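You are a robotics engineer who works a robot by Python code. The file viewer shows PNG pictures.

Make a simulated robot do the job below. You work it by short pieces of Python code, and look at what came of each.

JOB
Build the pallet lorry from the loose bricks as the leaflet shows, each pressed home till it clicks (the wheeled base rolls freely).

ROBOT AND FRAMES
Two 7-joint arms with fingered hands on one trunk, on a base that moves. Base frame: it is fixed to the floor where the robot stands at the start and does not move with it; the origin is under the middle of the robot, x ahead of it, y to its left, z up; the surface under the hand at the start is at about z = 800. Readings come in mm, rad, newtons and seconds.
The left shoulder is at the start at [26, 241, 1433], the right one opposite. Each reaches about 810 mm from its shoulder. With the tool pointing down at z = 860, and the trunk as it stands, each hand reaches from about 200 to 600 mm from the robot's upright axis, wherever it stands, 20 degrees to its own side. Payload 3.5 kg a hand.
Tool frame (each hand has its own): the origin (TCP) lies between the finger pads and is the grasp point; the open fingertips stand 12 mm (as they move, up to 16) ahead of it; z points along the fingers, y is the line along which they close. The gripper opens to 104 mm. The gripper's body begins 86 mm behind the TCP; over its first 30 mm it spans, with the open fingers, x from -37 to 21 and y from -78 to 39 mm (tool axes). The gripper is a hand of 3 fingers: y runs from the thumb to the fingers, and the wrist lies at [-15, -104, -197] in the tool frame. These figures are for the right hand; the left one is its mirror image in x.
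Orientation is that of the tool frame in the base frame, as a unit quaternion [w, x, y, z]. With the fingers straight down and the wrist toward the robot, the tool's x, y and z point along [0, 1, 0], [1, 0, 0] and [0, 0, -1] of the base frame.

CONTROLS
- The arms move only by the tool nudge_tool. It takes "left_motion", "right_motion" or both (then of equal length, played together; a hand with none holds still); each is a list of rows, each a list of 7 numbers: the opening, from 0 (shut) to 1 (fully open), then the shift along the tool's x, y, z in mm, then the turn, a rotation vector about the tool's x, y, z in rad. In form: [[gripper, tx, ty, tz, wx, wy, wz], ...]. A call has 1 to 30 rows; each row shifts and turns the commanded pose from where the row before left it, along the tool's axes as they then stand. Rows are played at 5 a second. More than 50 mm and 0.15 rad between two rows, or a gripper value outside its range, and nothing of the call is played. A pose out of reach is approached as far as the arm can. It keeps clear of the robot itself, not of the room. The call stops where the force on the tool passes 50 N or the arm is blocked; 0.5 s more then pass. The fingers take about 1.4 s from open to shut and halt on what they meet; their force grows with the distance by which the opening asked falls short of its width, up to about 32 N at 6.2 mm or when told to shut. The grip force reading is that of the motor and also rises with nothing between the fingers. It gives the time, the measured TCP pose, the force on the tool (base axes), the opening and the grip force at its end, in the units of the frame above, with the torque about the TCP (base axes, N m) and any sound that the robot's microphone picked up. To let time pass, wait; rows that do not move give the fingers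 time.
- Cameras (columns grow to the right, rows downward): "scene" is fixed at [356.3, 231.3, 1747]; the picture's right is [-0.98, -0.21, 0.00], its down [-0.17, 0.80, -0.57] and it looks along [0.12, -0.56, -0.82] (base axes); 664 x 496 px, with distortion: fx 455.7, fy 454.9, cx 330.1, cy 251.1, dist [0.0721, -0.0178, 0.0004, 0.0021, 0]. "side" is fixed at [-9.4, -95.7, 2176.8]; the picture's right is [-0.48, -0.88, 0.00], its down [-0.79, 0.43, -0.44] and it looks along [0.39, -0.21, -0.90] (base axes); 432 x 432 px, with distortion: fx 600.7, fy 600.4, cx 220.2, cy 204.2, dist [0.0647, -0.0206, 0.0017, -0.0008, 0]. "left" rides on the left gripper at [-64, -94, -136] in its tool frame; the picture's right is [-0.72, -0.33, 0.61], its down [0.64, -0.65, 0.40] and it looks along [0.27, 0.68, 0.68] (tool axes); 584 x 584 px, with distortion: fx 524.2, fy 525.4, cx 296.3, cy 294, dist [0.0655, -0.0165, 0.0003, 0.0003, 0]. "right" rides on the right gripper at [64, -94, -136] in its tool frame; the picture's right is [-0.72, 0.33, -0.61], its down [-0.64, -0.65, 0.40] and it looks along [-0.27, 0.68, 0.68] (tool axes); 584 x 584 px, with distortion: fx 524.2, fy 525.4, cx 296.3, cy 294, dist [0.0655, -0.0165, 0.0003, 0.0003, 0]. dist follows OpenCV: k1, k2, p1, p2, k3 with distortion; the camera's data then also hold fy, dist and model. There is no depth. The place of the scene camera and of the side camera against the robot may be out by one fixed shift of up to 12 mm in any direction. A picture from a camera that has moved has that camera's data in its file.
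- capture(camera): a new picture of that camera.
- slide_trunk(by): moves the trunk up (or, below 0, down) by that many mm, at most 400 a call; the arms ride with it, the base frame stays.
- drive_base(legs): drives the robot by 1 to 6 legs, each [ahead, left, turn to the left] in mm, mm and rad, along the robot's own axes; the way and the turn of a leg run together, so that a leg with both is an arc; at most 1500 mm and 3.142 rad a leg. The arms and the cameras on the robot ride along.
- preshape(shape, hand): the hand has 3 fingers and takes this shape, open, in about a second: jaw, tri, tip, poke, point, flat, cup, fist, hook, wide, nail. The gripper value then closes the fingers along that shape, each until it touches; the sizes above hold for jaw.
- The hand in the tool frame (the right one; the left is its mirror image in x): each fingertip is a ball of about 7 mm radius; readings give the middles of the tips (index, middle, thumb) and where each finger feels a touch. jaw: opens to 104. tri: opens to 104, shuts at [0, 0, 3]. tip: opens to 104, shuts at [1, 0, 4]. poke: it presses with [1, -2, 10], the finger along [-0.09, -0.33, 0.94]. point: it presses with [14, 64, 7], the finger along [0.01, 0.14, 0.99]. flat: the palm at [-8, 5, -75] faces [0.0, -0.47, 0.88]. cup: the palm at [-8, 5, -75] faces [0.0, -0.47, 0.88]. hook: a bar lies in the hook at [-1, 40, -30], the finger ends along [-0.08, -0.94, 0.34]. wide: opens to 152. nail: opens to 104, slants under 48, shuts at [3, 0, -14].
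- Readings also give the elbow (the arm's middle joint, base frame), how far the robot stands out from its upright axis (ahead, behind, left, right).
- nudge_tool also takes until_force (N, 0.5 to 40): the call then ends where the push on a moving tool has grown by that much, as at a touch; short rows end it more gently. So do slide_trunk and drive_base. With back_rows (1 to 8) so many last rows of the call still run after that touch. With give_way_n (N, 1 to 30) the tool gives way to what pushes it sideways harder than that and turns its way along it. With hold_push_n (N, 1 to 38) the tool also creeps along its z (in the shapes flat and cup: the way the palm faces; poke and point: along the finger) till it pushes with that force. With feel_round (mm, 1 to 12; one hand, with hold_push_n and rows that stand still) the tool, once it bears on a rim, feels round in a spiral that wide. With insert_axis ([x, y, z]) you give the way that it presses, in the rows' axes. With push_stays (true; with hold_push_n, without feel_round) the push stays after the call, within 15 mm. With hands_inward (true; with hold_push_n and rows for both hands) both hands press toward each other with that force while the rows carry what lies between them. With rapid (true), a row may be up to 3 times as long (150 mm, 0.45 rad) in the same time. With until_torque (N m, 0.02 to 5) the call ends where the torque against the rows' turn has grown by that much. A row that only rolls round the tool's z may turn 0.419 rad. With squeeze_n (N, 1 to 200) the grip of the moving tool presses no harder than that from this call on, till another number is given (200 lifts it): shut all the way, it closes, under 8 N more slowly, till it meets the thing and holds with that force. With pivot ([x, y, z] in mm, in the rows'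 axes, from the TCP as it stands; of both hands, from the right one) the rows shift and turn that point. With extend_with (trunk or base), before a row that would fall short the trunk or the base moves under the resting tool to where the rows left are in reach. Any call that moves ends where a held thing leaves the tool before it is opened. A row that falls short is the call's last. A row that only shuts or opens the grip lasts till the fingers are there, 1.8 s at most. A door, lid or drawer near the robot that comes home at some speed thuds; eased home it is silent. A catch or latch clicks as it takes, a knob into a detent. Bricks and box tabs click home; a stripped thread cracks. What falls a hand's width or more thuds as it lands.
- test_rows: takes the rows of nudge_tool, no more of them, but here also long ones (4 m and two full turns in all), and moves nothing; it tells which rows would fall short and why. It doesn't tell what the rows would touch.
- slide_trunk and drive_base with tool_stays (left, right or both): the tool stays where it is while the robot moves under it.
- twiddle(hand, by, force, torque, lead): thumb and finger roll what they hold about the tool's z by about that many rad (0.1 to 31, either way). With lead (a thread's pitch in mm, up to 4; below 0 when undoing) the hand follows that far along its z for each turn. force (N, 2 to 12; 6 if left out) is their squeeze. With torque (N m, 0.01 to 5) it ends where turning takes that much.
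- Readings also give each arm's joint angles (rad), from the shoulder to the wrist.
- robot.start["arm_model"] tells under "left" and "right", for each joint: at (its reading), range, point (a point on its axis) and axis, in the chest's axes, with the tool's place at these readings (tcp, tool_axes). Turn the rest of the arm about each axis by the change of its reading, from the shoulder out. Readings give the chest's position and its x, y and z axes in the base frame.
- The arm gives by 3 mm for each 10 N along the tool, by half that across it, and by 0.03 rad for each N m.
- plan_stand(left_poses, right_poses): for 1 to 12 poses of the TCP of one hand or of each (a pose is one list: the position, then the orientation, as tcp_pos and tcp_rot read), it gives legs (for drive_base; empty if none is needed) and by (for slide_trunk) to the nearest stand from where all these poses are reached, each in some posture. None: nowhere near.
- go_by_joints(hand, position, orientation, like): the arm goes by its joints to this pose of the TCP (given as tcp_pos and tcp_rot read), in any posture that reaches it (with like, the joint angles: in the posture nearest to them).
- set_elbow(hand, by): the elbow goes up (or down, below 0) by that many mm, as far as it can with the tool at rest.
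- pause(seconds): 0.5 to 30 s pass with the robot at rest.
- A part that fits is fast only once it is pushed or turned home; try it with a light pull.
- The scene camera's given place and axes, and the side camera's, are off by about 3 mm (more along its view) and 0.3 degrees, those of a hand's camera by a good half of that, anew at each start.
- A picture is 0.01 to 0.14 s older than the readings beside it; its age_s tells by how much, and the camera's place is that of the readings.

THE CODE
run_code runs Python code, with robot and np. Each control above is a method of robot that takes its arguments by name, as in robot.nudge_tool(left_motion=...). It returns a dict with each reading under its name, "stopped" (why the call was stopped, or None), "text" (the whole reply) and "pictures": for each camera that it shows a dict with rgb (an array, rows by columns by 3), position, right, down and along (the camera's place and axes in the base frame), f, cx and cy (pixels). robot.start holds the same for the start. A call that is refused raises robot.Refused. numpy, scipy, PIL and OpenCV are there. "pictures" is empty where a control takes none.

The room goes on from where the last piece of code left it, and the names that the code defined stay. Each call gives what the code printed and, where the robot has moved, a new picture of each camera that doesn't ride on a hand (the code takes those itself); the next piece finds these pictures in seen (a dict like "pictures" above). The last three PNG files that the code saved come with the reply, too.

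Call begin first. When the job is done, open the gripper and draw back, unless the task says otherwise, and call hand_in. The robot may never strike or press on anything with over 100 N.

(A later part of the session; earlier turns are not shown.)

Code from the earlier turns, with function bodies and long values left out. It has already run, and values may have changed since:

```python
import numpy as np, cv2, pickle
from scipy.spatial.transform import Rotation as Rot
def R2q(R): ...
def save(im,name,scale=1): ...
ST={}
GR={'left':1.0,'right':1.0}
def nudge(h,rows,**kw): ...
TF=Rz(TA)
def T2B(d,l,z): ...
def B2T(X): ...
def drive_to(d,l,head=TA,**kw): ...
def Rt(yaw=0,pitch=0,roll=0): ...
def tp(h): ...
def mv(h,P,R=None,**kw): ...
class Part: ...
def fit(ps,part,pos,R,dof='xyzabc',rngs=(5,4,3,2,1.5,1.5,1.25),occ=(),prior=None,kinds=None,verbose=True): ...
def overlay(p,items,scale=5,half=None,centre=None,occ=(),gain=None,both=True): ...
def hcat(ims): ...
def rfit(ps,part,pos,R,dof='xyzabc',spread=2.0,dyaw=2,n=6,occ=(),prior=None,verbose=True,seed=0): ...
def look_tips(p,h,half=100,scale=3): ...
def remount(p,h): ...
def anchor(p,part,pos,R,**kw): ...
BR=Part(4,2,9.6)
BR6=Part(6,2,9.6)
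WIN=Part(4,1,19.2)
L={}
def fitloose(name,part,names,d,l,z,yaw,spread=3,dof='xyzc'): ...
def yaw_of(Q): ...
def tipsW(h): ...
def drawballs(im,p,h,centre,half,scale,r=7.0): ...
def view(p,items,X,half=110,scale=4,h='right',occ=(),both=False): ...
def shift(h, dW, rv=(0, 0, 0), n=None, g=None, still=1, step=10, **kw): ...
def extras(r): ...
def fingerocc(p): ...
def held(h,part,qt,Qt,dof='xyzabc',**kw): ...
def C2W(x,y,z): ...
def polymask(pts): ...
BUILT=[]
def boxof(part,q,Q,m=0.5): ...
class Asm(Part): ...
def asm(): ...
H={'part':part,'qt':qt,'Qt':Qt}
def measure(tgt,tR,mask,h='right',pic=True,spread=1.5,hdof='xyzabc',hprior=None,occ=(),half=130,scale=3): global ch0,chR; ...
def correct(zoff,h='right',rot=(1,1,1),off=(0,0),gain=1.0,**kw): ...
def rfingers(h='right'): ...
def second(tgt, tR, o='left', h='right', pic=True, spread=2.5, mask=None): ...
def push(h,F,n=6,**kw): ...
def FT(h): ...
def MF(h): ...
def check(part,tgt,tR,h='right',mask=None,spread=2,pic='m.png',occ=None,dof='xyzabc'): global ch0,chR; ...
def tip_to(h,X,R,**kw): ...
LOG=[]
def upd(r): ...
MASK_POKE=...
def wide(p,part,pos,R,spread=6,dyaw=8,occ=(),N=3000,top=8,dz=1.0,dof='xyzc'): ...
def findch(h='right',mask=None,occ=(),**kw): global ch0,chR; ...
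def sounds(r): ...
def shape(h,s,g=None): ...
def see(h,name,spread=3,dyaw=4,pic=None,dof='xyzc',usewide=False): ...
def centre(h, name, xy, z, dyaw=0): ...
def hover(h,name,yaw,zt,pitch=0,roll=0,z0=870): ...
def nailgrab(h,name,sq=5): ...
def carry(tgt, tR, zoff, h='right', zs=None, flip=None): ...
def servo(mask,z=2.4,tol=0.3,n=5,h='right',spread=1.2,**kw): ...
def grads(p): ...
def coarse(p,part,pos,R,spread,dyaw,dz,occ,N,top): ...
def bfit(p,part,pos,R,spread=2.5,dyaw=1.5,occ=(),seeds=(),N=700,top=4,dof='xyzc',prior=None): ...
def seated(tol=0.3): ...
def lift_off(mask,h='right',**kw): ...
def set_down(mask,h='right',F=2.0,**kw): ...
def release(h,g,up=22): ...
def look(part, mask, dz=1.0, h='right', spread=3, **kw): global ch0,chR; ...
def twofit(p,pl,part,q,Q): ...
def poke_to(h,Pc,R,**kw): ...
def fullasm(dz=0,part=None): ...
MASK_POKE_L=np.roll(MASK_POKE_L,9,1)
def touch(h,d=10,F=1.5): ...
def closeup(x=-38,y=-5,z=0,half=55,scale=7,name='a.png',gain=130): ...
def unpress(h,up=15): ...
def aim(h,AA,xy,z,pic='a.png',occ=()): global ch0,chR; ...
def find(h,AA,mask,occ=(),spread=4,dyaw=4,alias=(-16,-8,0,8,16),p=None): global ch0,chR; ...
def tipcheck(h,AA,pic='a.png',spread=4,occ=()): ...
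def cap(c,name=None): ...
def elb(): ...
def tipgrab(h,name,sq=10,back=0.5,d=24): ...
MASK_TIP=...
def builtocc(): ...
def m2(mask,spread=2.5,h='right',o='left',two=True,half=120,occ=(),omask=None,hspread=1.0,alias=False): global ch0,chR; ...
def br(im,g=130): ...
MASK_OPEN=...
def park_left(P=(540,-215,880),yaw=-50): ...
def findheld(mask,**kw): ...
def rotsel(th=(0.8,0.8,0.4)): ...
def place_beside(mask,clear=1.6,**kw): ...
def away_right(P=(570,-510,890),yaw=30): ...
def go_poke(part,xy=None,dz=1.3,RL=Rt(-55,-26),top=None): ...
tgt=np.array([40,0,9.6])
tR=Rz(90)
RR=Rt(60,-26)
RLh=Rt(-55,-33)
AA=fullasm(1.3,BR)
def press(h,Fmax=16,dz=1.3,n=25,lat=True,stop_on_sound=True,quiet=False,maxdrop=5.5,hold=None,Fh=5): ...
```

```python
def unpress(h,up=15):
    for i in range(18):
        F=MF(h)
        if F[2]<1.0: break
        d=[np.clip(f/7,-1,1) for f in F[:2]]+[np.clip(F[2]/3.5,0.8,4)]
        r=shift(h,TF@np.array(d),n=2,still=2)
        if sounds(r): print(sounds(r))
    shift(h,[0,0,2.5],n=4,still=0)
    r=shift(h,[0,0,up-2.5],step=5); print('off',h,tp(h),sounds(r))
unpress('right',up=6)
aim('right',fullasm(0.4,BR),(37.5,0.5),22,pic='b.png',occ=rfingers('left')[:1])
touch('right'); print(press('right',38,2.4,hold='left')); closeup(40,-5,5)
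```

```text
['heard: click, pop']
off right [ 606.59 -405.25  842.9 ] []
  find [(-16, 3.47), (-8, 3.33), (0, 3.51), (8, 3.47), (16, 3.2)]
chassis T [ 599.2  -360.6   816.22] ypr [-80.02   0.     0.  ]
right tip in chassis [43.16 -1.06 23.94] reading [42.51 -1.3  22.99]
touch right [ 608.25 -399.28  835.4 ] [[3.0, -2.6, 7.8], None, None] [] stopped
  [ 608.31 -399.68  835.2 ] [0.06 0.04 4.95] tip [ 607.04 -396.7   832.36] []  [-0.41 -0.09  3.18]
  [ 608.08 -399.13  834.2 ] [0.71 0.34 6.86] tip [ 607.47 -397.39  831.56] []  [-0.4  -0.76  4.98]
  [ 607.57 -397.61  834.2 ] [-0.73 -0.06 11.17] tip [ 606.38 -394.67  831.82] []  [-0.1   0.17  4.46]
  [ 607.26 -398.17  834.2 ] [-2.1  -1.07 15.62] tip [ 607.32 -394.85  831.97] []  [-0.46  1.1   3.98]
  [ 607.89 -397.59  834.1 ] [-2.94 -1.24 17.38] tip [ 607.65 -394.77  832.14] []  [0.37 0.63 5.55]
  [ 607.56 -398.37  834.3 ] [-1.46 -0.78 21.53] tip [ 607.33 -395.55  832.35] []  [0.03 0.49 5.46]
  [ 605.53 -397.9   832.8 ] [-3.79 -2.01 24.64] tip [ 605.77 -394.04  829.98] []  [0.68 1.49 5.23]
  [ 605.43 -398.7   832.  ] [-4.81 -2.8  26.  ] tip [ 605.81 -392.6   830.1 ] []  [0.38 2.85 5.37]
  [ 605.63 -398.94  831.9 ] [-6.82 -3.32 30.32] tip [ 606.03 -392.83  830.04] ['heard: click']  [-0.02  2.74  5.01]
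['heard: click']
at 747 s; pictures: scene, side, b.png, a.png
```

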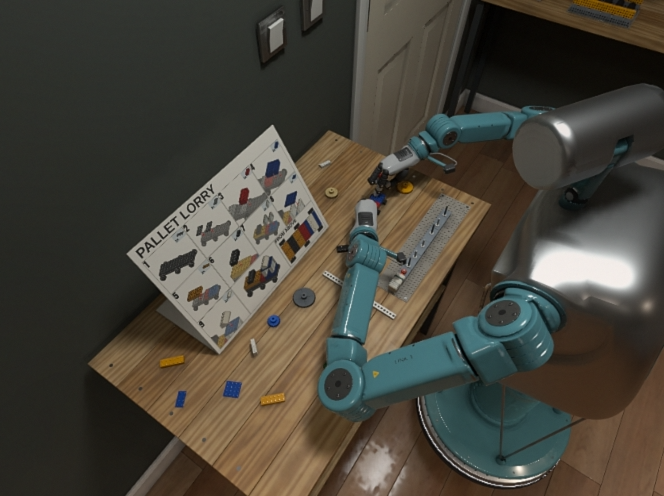

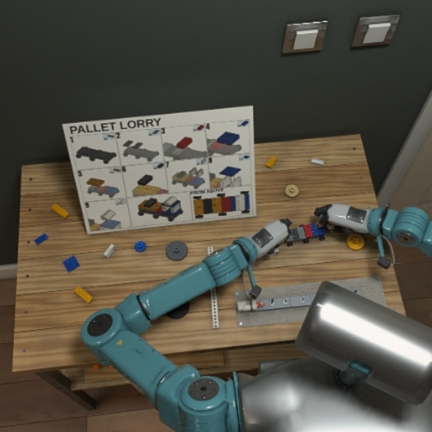

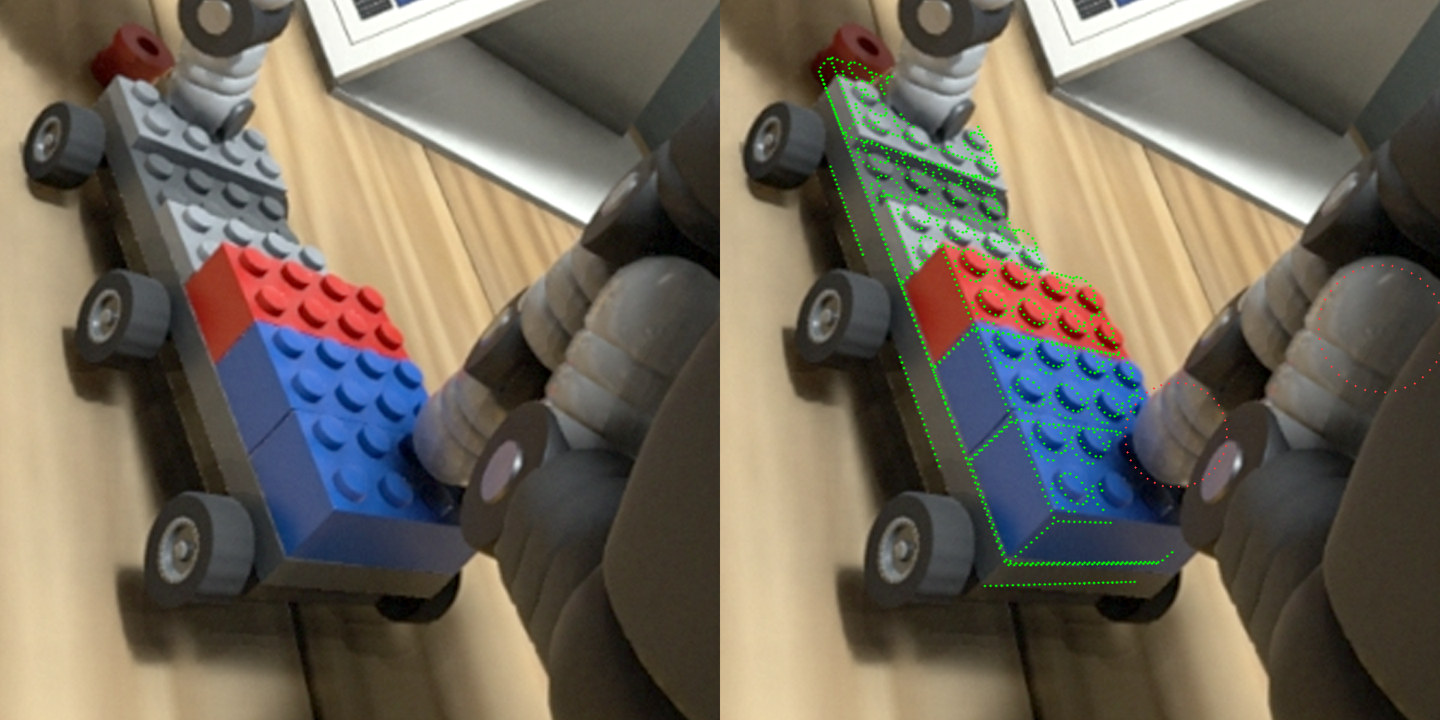

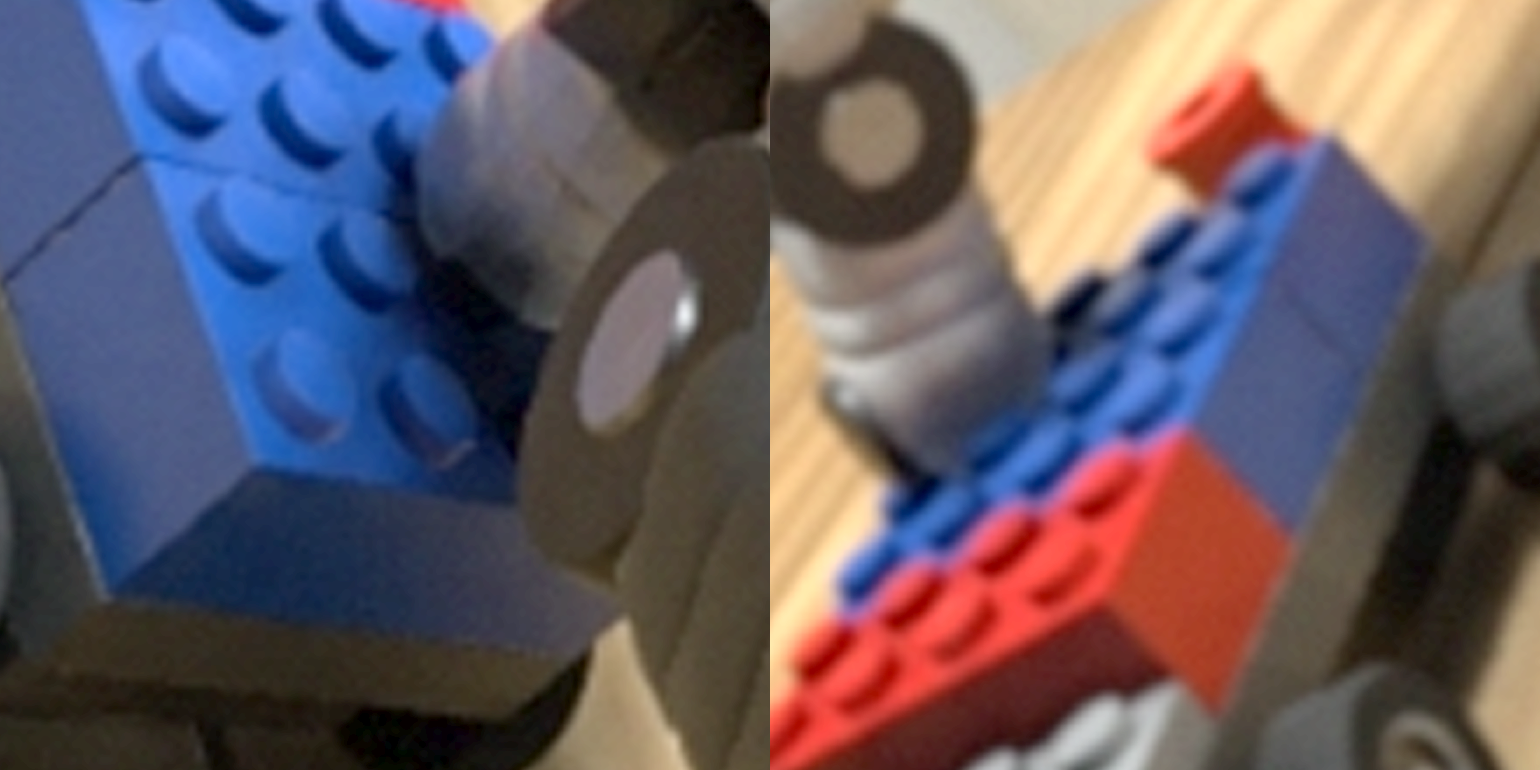

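```python
BUILT.append(('blue2',BR,tgt.copy(),tR.copy())); A=asm()
# bring the right push down to about 10 N first
for i in range(8):
    F=MF('right')
    if F[2]<11: break
    r=shift('right',TF@np.array([np.clip(f/7,-1,1) for f in F[:2]]+[3]),n=2,still=2); print(MF('right'),MF('left'),sounds(r))
unpress('left',up=20); nudge('right',[[1,0,0,0,0,0,0]]*3); unpress('right',up=20)
mv('left',(560,-270,880),Rt(-55,-25),quiet=True)
poke_to('right',(70,-15,35),Rt(40,-25),quiet=True)
def audit(names=None,pic='a.png',rmask=None):
    pr,c,Cq=find('right',A,MASK_POKE if rmask is None else rmask,dyaw=6)
    pl=cap('left'); pl['mask']=MASK_POKE_L
    c2,C2=bfit(pl,A,c+[0,0,1.5],Cq,spread=4,dyaw=1.5,N=1500,seeds=[(c,Cq)])
    D=Cq@C2.T; pl['position']=c+D@(pl['position']-c2); pl['_R']=D@pl['_R']; pl['right'],pl['down'],pl['along']=pl['_R'].T
    for i,(n,pt,q,Q) in enumerate(BUILT):
        if names and n not in names: continue
        oc=[(c+Cq@q_,Cq@Q_,[-p_.a+.02,-p_.b+.02,-p_.h+.02],[p_.a-.02,p_.b-.02,0.5]) for j,(n_,p_,q_,Q_) in enumerate(BUILT) if j!=i]
        try:
            q2,Q2=fit([pr,pl],pt,c+Cq@q,Cq@Q,rngs=(2,1.5,1.25),occ=oc,verbose=False)
            print(n,Cq.T@(q2-c)-q,np.degrees(Rot.from_matrix(Cq.T@Q2@Q.T).as_rotvec()))
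        except Exception as e: print(n,'hidden')
    ims=[overlay(p,[(A,c,Cq)],scale=3,half=135,gain=140)[:,:810] for p in (pr,pl)]
    save(hcat(ims),pic)
audit()
```

```text
[-2.99 -2.02 26.03] [-1.05  1.86  4.81] ['heard: pop, click']
[-0.94 -1.15 20.92] [-1.06  1.41  5.1 ] []
[-0.39 -0.6  16.93] [-0.89  0.31  4.81] []
[ 1.23 -0.61 12.04] [-0.15 -0.01  6.04] []
[1.25 0.03 9.13] [-0.92 -0.36  5.95] []
off left [ 591.49 -314.53  843.4 ] []
off right [ 605.81 -400.17  855.3 ] []
  find [(-16, 3.83), (-8, 3.84), (0, 4.85), (8, 4.85), (16, 3.55)]
chassis T [ 597.32 -366.29  816.95] ypr [-84.92   0.     0.  ]
grey1 [ 0.04 -0.02  0.06] [ 0.   -0.54 -0.16]
grey2 [ 0.04  0.04 -0.02] [ 0.01  0.05 -0.06]
red [-0.09  0.22 -0.12] [-0.09 -0.82 -0.2 ]
blue1 [-0.18 -0.05  0.04] [-0.02 -0.28 -0.33]
blue2 [0.01 0.12 0.03] [-0.12  0.66  0.09]
at 770 s; pictures: scene, side, a.png
```

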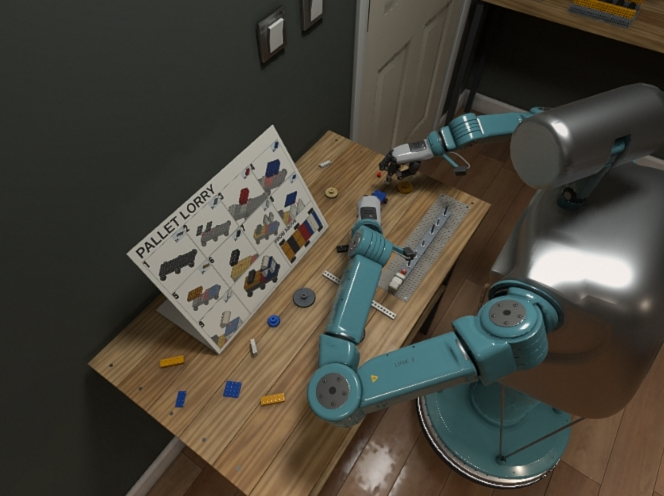

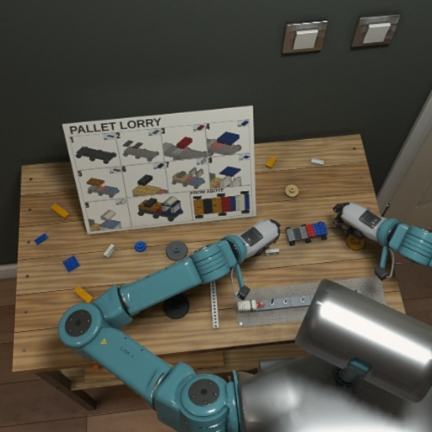

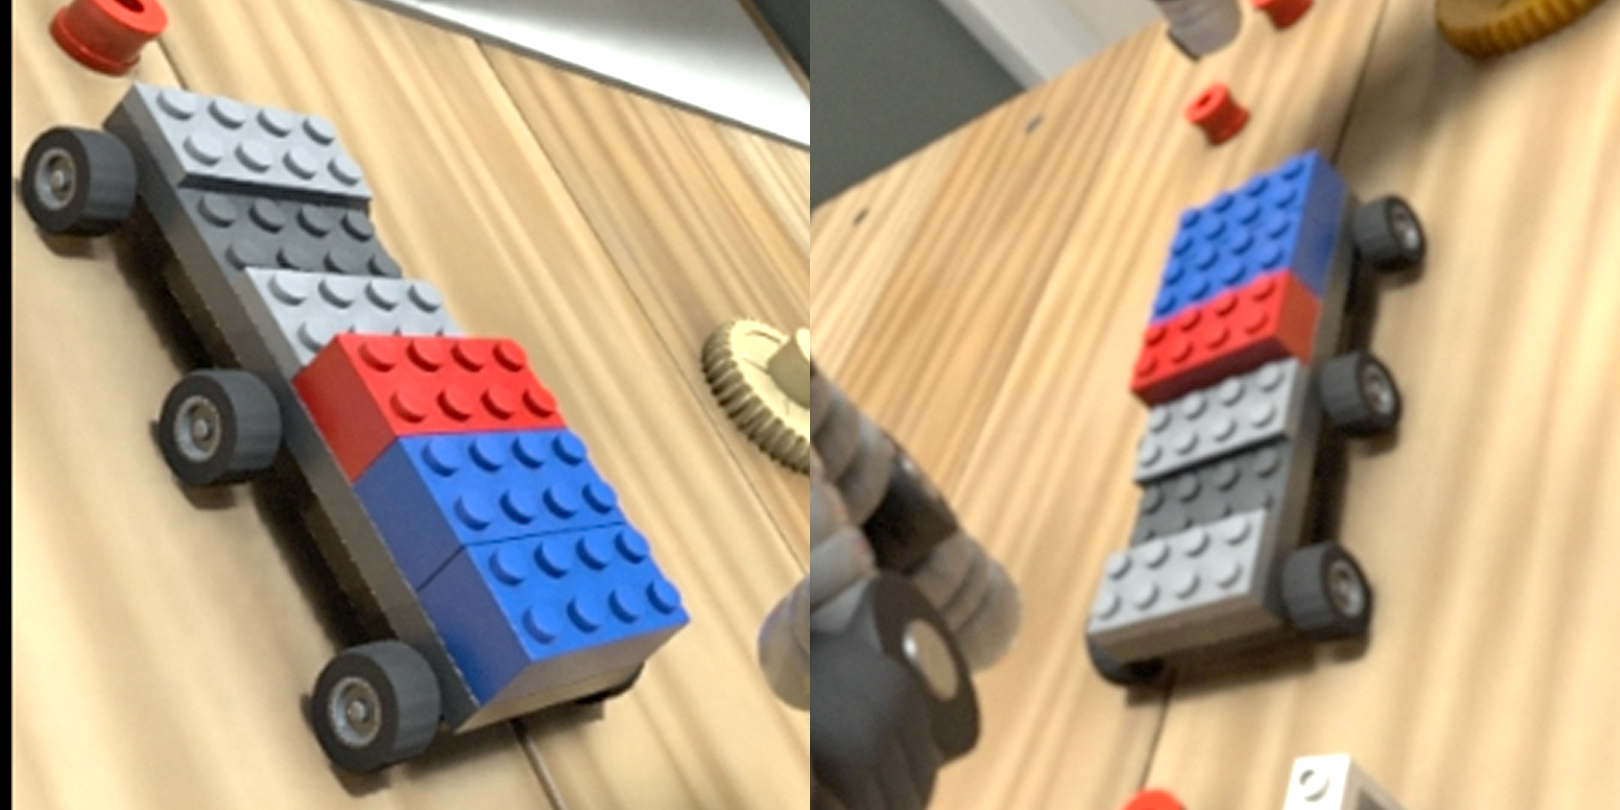

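```python
import inspect, types
names=[k for k,v in globals().items() if isinstance(v,types.FunctionType)]
print(names)
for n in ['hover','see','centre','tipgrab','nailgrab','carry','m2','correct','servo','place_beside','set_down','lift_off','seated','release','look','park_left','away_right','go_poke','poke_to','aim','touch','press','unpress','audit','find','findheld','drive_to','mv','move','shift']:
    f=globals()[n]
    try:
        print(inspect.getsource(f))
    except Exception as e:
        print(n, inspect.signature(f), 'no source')
```

```text
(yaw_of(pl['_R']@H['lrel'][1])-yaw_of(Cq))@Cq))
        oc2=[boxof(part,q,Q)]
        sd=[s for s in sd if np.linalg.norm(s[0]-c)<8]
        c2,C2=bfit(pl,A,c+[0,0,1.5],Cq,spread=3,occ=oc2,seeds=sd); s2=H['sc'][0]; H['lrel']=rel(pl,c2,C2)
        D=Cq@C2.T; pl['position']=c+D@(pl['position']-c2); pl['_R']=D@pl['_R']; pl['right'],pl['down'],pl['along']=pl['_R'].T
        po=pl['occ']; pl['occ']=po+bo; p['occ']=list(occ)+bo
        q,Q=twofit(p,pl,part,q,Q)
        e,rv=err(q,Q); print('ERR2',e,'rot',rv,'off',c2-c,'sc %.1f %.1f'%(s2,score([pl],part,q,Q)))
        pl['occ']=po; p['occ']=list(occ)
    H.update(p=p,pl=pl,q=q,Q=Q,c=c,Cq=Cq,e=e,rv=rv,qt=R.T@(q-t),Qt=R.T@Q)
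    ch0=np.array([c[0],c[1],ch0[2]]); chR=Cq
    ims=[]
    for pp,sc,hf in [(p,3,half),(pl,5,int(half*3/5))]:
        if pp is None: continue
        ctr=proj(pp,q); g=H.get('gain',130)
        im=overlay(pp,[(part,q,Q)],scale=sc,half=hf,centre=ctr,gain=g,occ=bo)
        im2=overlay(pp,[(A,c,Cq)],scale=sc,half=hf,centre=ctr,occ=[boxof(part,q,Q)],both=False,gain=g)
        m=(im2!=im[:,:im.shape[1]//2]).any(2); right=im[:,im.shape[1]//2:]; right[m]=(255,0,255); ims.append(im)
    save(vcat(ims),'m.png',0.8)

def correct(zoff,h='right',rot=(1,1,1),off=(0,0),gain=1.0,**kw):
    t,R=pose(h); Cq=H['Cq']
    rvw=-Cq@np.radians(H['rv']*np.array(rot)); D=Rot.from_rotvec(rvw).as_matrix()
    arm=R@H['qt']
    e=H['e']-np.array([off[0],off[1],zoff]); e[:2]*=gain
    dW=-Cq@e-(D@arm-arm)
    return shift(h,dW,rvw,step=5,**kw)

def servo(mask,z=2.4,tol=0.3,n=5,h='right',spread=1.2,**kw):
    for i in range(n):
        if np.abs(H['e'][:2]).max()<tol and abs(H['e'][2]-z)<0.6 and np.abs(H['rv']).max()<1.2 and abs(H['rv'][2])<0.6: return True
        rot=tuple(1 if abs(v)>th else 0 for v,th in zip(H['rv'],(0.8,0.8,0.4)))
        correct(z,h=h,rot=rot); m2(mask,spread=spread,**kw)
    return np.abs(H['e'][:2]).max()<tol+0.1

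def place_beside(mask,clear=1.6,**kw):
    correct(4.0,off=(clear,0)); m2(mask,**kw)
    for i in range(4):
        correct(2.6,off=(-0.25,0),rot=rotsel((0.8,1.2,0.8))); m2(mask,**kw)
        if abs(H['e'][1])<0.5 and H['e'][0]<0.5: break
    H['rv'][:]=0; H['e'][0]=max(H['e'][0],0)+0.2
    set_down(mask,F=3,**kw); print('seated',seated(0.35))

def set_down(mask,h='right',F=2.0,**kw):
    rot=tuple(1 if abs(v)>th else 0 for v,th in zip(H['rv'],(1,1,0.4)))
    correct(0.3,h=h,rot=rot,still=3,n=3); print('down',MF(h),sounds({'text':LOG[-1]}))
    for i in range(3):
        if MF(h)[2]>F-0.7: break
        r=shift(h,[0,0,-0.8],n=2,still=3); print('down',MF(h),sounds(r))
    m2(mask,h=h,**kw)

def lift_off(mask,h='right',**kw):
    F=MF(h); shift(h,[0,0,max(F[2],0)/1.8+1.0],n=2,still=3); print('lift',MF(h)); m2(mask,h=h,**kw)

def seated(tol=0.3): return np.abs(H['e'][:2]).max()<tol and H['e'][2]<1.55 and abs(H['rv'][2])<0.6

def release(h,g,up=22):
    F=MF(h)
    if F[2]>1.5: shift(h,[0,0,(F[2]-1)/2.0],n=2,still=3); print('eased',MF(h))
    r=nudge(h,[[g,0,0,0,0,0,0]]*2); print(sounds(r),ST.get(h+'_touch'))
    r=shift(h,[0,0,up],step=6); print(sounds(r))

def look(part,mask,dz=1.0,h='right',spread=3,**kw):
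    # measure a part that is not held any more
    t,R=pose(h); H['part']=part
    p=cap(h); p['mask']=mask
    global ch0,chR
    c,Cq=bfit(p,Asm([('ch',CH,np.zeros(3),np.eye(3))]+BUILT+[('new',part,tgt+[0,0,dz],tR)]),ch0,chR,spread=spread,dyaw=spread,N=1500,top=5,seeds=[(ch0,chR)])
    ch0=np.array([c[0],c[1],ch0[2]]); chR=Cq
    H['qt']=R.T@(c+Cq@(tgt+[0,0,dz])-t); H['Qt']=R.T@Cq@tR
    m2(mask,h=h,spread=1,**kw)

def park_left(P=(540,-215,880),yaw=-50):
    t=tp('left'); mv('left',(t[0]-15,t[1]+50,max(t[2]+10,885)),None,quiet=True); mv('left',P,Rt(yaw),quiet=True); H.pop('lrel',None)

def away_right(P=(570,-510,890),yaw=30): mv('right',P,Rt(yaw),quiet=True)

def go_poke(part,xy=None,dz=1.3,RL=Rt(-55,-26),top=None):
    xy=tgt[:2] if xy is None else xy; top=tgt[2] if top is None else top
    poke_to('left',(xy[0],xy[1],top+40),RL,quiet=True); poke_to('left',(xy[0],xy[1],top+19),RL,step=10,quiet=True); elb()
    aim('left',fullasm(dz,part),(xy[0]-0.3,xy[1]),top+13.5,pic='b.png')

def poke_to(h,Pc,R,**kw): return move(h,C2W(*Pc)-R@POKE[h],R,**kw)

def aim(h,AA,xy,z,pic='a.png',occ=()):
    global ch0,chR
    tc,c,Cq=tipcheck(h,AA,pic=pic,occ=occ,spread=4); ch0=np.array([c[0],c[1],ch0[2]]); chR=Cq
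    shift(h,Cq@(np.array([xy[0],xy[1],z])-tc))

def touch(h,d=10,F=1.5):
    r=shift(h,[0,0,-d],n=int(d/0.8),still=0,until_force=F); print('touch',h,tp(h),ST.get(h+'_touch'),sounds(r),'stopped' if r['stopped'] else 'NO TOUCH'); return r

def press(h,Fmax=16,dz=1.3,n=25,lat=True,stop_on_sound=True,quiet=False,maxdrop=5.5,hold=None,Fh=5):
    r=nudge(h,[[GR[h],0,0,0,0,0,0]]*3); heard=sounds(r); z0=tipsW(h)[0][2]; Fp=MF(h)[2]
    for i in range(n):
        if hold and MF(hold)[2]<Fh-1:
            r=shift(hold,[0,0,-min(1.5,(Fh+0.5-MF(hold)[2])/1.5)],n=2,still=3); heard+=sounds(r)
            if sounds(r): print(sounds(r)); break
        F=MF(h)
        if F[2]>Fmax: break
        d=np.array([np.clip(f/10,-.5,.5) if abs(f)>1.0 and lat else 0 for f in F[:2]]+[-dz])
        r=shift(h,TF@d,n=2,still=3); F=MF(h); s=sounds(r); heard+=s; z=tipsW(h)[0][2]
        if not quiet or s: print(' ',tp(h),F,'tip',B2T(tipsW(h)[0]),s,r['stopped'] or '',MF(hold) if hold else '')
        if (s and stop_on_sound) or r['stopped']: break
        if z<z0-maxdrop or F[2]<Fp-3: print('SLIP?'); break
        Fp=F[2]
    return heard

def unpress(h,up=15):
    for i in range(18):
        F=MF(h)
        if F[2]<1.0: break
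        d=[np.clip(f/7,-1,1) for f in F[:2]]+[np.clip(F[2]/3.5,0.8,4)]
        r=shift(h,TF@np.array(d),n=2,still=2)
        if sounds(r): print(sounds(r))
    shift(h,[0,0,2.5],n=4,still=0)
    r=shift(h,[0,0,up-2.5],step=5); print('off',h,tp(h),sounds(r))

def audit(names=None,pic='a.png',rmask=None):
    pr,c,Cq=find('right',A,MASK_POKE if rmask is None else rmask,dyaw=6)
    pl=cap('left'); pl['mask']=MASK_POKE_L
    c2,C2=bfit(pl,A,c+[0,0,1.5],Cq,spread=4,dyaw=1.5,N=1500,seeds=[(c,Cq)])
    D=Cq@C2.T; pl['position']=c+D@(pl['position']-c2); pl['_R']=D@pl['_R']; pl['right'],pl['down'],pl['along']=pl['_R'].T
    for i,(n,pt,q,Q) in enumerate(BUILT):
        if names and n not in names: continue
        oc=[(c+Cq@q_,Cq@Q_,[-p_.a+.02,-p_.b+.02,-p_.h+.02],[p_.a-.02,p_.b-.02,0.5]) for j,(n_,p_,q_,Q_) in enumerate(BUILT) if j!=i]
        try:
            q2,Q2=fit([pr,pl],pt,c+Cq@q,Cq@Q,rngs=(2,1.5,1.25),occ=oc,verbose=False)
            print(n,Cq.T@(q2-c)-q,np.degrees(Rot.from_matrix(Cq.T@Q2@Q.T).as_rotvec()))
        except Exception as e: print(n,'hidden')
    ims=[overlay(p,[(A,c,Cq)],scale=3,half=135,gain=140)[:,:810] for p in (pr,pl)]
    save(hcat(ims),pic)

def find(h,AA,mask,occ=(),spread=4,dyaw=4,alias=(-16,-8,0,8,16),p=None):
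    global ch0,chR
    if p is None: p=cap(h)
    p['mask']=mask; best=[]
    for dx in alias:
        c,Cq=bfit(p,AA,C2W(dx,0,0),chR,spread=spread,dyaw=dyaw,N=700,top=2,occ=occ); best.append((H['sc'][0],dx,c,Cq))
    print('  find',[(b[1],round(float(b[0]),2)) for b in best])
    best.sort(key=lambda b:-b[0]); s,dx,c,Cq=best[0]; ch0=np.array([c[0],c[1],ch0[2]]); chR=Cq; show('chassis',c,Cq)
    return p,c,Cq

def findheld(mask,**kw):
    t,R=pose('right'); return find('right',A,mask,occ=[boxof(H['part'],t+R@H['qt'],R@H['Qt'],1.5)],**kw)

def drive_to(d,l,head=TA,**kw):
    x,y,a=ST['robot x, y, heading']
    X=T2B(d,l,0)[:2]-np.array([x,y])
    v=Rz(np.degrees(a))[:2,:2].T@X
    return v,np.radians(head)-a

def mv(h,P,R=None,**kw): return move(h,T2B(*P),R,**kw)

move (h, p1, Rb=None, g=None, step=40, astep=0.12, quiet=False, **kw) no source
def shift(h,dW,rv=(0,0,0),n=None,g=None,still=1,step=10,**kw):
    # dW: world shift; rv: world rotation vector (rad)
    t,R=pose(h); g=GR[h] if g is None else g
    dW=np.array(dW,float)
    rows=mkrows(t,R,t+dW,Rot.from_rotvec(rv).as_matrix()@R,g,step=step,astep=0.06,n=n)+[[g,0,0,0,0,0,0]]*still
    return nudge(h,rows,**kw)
at 770 s; pictures: none, as the robot has not moved
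```

```python
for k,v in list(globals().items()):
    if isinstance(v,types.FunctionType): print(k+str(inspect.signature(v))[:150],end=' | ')
print()
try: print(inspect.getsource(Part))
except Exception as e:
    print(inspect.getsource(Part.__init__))
print({k:(B2T(v[1]),yaw_of(v[2])) for k,v in L.items()})
ps=cap('scene'); pd=cap('side')
save(ps['rgb'],'a.png',1.5); save(pd['rgb'],'b.png',2)
```

```text
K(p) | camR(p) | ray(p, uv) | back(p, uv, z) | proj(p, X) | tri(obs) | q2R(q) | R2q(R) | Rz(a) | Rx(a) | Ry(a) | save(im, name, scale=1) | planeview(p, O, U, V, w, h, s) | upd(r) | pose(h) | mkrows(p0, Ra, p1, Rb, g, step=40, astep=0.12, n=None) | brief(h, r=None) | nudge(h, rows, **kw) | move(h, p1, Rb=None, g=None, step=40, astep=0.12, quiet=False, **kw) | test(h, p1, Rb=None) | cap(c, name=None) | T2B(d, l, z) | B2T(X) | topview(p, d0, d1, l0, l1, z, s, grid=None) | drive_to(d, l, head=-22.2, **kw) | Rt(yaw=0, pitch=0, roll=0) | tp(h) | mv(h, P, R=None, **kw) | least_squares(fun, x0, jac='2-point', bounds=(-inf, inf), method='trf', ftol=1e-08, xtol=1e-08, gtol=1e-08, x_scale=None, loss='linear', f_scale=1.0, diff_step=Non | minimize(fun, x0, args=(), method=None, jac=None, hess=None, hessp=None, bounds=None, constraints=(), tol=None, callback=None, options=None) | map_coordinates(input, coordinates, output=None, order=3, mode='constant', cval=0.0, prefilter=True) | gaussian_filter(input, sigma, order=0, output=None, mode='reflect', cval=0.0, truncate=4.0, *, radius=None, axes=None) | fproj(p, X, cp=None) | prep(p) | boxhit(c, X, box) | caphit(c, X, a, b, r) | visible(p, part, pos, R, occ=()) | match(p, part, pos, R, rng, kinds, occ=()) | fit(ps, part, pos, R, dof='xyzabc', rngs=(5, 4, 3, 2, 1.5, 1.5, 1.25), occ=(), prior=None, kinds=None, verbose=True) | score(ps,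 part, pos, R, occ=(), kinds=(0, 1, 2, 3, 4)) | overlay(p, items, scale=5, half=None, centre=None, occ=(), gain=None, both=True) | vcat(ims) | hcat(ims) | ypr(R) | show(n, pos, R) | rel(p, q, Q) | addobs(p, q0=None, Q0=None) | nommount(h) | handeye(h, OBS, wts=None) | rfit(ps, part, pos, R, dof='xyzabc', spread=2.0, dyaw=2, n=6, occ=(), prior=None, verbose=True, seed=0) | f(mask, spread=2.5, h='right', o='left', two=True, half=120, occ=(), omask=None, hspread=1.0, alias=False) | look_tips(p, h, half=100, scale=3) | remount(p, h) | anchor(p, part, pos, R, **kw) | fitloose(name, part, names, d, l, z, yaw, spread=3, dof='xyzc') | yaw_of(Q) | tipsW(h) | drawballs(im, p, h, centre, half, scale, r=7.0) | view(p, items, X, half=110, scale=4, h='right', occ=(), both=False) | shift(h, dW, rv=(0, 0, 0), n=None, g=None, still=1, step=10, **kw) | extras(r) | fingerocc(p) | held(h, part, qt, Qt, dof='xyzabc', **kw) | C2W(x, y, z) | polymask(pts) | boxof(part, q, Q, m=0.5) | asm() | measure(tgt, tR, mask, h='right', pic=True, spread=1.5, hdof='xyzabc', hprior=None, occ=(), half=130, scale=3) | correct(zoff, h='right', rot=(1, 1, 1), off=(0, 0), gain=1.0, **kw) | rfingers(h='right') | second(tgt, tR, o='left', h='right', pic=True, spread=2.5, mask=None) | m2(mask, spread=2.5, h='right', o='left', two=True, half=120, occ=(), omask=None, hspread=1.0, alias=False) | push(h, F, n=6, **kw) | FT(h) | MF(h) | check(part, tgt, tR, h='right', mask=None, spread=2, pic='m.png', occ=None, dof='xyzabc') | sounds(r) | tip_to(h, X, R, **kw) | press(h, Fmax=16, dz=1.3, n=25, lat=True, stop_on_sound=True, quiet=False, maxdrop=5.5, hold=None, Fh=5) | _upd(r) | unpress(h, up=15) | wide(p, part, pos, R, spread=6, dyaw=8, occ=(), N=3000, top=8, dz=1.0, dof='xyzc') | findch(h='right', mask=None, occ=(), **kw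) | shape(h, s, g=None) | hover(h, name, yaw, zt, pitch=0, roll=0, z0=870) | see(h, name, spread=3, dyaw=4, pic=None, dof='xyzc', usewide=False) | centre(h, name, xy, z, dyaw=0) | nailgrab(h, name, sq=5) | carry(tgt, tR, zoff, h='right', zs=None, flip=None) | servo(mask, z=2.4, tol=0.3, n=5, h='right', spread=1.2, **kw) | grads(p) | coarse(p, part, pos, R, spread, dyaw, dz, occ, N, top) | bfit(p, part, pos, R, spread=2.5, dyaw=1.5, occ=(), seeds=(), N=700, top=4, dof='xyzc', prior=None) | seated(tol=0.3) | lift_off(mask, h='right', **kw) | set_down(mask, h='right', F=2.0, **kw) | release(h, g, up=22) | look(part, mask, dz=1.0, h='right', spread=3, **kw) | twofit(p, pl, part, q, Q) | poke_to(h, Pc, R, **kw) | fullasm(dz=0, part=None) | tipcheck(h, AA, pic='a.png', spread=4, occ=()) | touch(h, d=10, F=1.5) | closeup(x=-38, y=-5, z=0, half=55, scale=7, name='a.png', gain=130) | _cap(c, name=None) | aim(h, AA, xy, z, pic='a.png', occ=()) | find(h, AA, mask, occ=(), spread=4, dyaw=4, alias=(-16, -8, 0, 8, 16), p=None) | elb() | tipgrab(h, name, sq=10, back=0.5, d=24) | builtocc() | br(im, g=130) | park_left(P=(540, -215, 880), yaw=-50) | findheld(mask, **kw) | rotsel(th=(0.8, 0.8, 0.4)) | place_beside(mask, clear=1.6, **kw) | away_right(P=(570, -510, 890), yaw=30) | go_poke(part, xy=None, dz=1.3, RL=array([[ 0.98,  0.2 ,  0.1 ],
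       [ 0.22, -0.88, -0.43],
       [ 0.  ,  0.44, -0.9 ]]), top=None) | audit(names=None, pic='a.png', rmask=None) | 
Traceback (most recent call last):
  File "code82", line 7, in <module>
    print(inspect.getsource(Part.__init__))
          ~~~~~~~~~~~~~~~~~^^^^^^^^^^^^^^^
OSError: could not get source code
at 770 s; pictures: none, as the robot has not moved
```

```python
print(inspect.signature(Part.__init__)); print({k:(np.shape(v) if hasattr(v,'__len__') else v) for k,v in vars(BR6).items()})
print({k:(np.shape(v) if hasattr(v,'__len__') else v) for k,v in vars(WIN).items()})
print({k:(B2T(v[1]),round(yaw_of(v[2]),1)) for k,v in L.items()})
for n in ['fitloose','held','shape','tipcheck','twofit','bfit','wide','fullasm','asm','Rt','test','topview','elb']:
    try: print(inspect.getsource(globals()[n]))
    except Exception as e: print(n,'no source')
ps=cap('scene'); pd=cap('side')
save(ps['rgb'],'a.png',1.5); save(pd['rgb'],'b.png',2)
```

```text
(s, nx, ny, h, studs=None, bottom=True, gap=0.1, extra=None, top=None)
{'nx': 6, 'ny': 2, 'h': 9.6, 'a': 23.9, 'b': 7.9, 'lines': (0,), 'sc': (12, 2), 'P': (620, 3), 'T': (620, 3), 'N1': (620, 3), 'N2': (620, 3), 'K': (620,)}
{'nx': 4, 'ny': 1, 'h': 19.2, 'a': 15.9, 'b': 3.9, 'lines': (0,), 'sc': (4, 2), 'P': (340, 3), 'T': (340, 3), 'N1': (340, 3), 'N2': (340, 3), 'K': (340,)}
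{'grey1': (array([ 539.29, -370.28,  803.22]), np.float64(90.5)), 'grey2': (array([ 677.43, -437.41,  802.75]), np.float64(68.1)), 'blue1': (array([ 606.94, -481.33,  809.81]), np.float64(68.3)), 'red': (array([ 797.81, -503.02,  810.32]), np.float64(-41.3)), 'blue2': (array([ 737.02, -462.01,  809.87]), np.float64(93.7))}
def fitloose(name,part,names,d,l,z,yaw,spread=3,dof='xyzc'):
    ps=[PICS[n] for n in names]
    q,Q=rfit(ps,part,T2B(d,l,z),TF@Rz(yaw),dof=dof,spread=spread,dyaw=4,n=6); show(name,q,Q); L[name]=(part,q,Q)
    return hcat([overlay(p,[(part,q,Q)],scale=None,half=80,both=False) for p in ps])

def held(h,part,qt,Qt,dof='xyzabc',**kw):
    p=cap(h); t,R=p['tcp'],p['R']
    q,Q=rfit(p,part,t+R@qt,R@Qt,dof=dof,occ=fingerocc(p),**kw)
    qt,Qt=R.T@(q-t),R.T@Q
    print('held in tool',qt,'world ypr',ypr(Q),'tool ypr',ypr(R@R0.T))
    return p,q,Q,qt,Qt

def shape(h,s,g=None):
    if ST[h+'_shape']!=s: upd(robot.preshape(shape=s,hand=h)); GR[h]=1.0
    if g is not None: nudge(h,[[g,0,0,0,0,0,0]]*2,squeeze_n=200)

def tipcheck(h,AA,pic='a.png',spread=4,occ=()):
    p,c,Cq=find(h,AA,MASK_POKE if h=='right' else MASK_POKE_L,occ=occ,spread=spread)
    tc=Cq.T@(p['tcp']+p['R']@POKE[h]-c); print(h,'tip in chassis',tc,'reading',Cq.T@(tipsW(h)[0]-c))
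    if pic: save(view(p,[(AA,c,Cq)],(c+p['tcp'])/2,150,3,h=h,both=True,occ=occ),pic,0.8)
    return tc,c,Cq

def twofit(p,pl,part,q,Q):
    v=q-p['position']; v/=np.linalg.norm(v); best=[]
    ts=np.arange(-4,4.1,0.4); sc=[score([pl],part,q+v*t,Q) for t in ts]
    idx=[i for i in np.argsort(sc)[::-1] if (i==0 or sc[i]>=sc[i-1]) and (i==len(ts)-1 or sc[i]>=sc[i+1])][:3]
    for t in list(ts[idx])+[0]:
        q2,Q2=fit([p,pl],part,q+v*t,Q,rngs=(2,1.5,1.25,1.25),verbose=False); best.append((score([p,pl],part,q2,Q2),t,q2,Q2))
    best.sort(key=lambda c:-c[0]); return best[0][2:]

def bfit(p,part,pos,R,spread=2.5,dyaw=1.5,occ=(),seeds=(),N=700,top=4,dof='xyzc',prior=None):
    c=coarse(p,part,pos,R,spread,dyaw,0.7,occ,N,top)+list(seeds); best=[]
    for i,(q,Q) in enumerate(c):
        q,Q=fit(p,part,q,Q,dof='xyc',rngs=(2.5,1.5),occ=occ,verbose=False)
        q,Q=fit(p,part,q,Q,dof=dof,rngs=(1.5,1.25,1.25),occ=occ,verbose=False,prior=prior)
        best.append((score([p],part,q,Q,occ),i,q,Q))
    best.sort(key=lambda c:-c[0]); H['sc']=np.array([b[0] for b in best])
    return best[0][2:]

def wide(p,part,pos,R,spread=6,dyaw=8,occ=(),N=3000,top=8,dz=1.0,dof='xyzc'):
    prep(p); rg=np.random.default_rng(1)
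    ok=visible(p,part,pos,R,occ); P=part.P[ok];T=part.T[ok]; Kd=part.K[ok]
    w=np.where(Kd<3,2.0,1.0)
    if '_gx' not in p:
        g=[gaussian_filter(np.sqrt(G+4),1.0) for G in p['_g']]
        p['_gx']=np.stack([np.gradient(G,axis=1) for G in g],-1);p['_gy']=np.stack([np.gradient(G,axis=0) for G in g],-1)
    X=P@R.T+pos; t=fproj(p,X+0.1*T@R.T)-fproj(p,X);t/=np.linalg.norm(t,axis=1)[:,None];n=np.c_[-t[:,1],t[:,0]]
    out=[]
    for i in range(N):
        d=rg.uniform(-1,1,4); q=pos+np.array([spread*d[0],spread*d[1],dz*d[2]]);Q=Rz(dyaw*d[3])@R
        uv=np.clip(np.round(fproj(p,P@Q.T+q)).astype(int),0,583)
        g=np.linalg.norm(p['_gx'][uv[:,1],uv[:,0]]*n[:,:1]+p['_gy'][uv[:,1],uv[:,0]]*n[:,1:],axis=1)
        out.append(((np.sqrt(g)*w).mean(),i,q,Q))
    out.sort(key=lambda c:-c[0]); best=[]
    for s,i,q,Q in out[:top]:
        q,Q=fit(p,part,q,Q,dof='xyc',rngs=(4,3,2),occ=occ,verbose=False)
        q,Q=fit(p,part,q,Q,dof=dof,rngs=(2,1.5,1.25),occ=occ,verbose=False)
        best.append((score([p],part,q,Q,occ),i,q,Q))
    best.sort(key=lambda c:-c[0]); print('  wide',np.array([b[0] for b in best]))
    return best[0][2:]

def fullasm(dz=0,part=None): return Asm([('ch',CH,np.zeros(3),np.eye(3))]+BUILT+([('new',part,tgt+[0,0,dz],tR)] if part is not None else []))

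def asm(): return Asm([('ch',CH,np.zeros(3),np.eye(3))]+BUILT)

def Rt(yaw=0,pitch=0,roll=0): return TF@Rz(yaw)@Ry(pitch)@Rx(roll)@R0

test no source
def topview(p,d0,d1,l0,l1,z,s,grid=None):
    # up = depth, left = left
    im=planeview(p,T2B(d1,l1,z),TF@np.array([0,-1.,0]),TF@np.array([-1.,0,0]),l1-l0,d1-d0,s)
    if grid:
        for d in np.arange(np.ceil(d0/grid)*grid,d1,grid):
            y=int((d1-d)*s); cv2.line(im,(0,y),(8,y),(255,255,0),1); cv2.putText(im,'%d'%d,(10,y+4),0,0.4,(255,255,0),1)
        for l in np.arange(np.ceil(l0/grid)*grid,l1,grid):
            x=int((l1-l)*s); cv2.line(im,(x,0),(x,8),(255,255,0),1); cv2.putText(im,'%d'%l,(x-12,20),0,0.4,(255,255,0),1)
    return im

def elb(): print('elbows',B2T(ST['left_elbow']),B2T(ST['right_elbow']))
at 770 s; pictures: a.png, b.png
```

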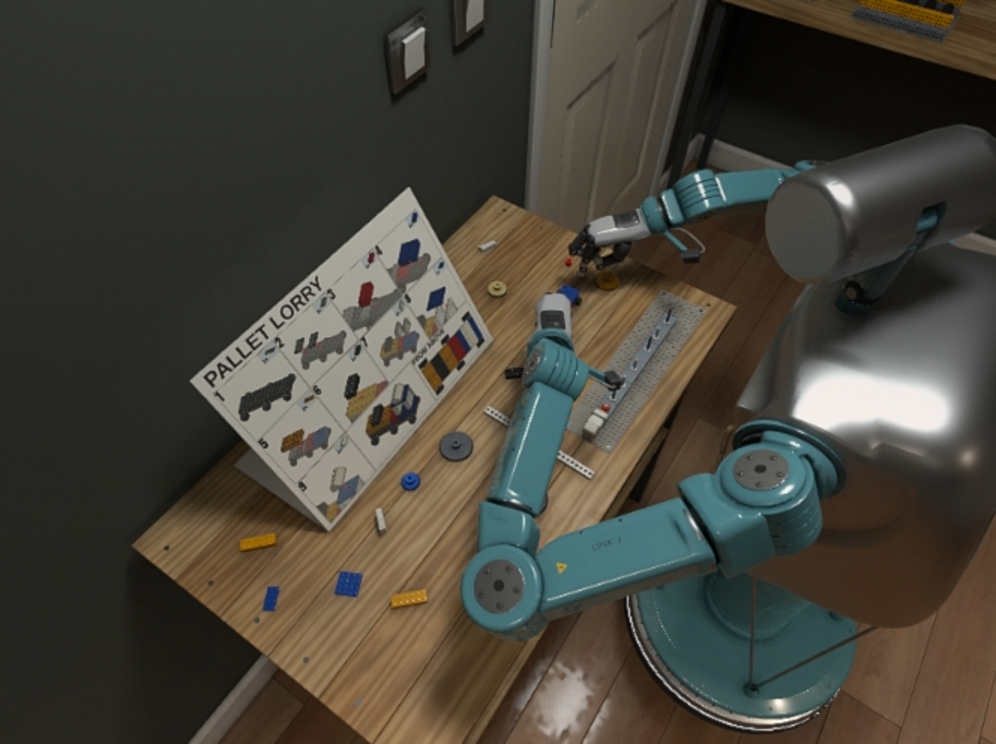

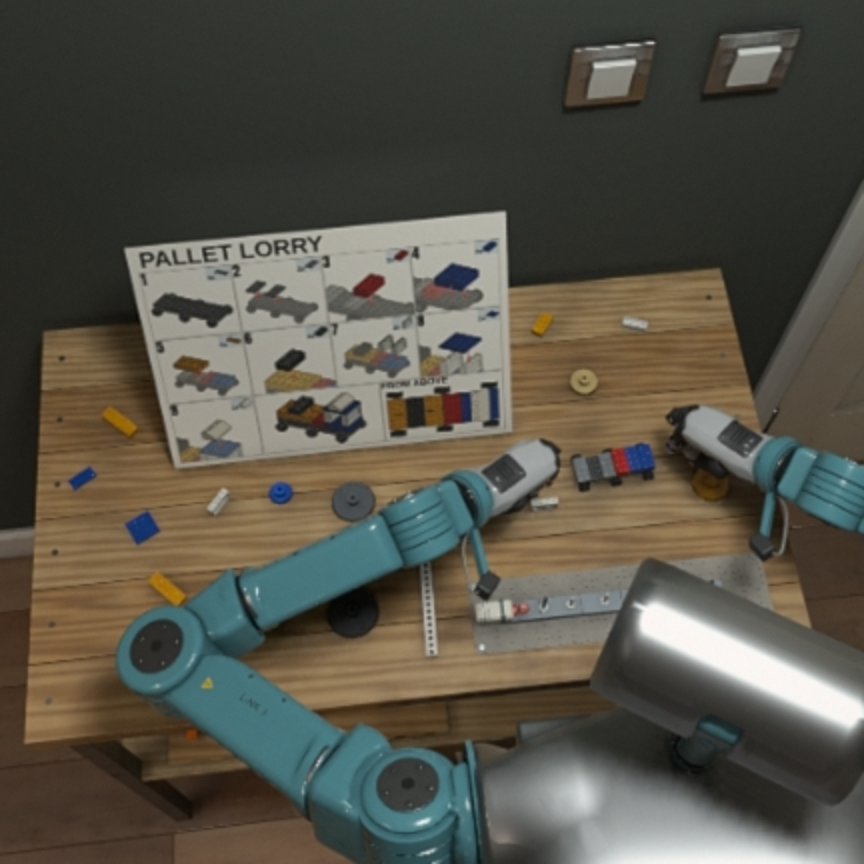

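```python
print(tp('left'),tp('right'),ST['robot x, y, heading']); print(ST.keys())
t=tp('right'); mv('right',(t[0],t[1],930),None,quiet=True); mv('right',(500,-480,960),Rt(40,0),quiet=True)
t=tp('left'); mv('left',(t[0],t[1],930),None,quiet=True); mv('left',(500,-130,960),Rt(-40,0),quiet=True)
elb(); print(tp('left'),tp('right')); print(LOG[-1])
for P,y in [((495,180,810),42),((722,238,810),42),((577,210,803),25),((600,119,815),55)]:
    try:
        r=robot.plan_stand(right_poses=[list(T2B(*P))+list(R2q(Rt(y)))]); print(P,r['text'])
    except Exception as e: print(e)
```

```text
[ 561.34 -271.1   879.  ] [ 597.67 -434.48  854.6 ] [-66.0, -323.0, -0.384]
dict_keys(['stopped', 'text', 't', 'left_tcp_pos', 'left_tcp_rot', 'left_ft_force', 'left_wrist_torque', 'left_grip_width', 'left_grip_force', 'left_shape', 'left_fingertips', 'left_joint angles', 'left_elbow', 'right_tcp_pos', 'right_tcp_rot', 'right_ft_force', 'right_wrist_torque', 'right_grip_width', 'right_grip_force', 'right_shape', 'right_fingertips', 'right_joint angles', 'right_elbow', 'trunk travel left (down, up)', 'robot x, y, heading', 'stands out', 'chest position', 'chest axes', 'arm_model', "left joints allow a turn about the tool's z of", "right joints allow a turn about the tool's z of", 'right hand out of reach, approached as far as the arm can', 'stopped in row 9 (right hand)', 'stopped in row 7 (right hand)', 'stopped in row 12 (right hand)', 'stopped in row 10 (left hand)', 'heard', 'stopped in row 12 (left hand)', 'stopped in row 24 (right hand)', 'stopped in row 11 (left hand)', 'stopped in row 23 (right hand)', 'stopped in row 10 (right hand)'])
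elbows [ 321.97  186.05 1056.4 ] [ 383.49 -787.8  1007.8 ]
[ 499.45 -130.03  960.2 ] [ 501.86 -478.66  959.3 ]
t: 774.8
left_tcp_pos: [413.3, -309.1, 960.2]
left_tcp_rot: [-0.001, 0.971, 0.24, -0.003]
left_ft_force: [-0.7, 0.1, 0.9]
left_wrist_torque: [-0.05, -0.01, -0.02]
left_grip_width: 0.0
left_grip_force: 0.1
left_shape: poke
left_fingertips: [[-1.9, -0.5, 2.6], [9.0, -3.7, -47.1], [-6.6, -3.2, -40.5]]
left_joint angles: [1.782, 1.173, -1.03, 2.372, 1.585, -1.358, 0.525]
left_elbow: [368.4, 50.6, 1056.4]
right_tcp_pos: [283.8, -632.8, 959.3]
right_tcp_rot: [-0.001, 0.588, 0.809, 0.0]
right_ft_force: [0.4, 0.4, 0.6]
right_wrist_torque: [-0.02, 0.02, -0.01]
right_grip_width: 0.0
right_grip_force: 0.1
right_shape: poke
right_fingertips: [[2.5, -0.7, 3.3], [-9.4, -3.2, -46.4], [5.1, -2.6, -41.1]]
right_joint angles: [1.531, 0.908, -0.73, 2.381, 1.438, -1.613, 0.648]
right_elbow: [57.4, -874.3, 1007.8]
left joints allow a turn about the tool's z of: [3.491, -2.793]
trunk travel left (down, up): [-150.0, 604.0]
robot x, y, heading: [-66.0, -323.1, -0.384]
stands out: [484.0, 240.0, 577.0, 540.0]
chest position: [30.5, -362.5, 1055.3]
chest axes: [[0.8911, -0.3578, -0.2792], [0.3727, 0.928, 0.0], [0.2591, -0.1041, 0.9602]]
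(495, 180, 810) legs: [[0.0, 300.0, 0.0]]
by: 0.0
(722, 238, 810) legs: [[75.0, 375.0, 0.0], [0.0, 0.0, 0.262]]
by: 0.0
(577, 210, 803) legs: [[0.0, 375.0, 0.0]]
by: 0.0
(600, 119, 815) legs: [[75.0, 150.0, 0.0], [0.0, 0.0, 0.262]]
by: 0.0
at 775 s; pictures: scene, side
```

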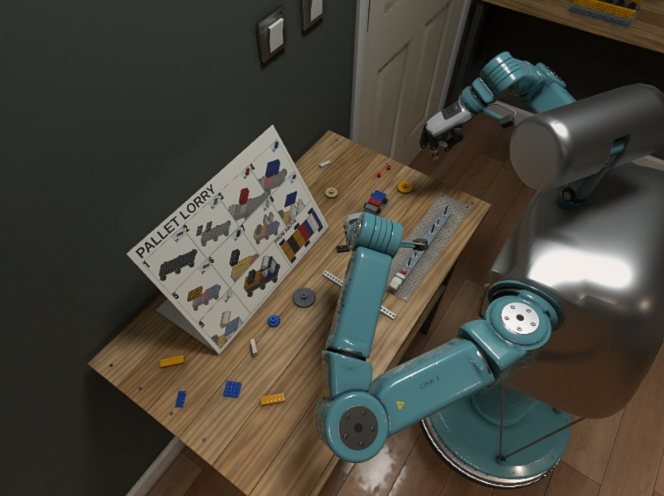

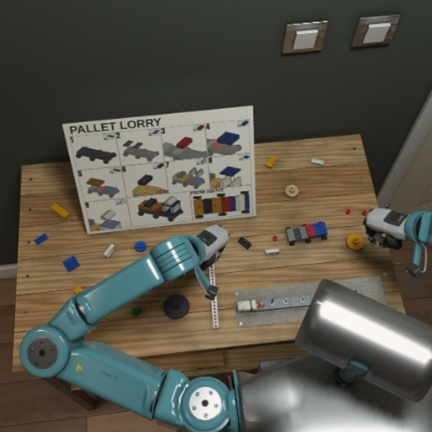

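```python
def base_T():
    x,y,a=ST['robot x, y, heading']; return B2T([x,y,0])[:2],np.degrees(a)
def go_base(l,d=61,head=-22.2):
    v,a=drive_to(d,l,head); r=upd(robot.drive_base(legs=[[float(v[0]),float(v[1]),float(a)]])); print('base',base_T(),r['stopped'],sounds(r),'hands',tp('left'),tp('right'))
go_base(-20)
mv('left',(480,300,1000),Rt(0,-15),quiet=True); elb()
save(br(cap('left')['rgb']),'a.png',1.3)
```

```text
base (array([ 65.4 , -21.05]), np.float64(-22.345354010102106)) None [] hands [499.88 171.16 958.7 ] [ 500.98 -178.22  959.8 ]
elbows [ 243.6   515.45 1063.  ] [ 381.96 -490.   1005.7 ]
at 778 s; pictures: scene, side, a.png
```

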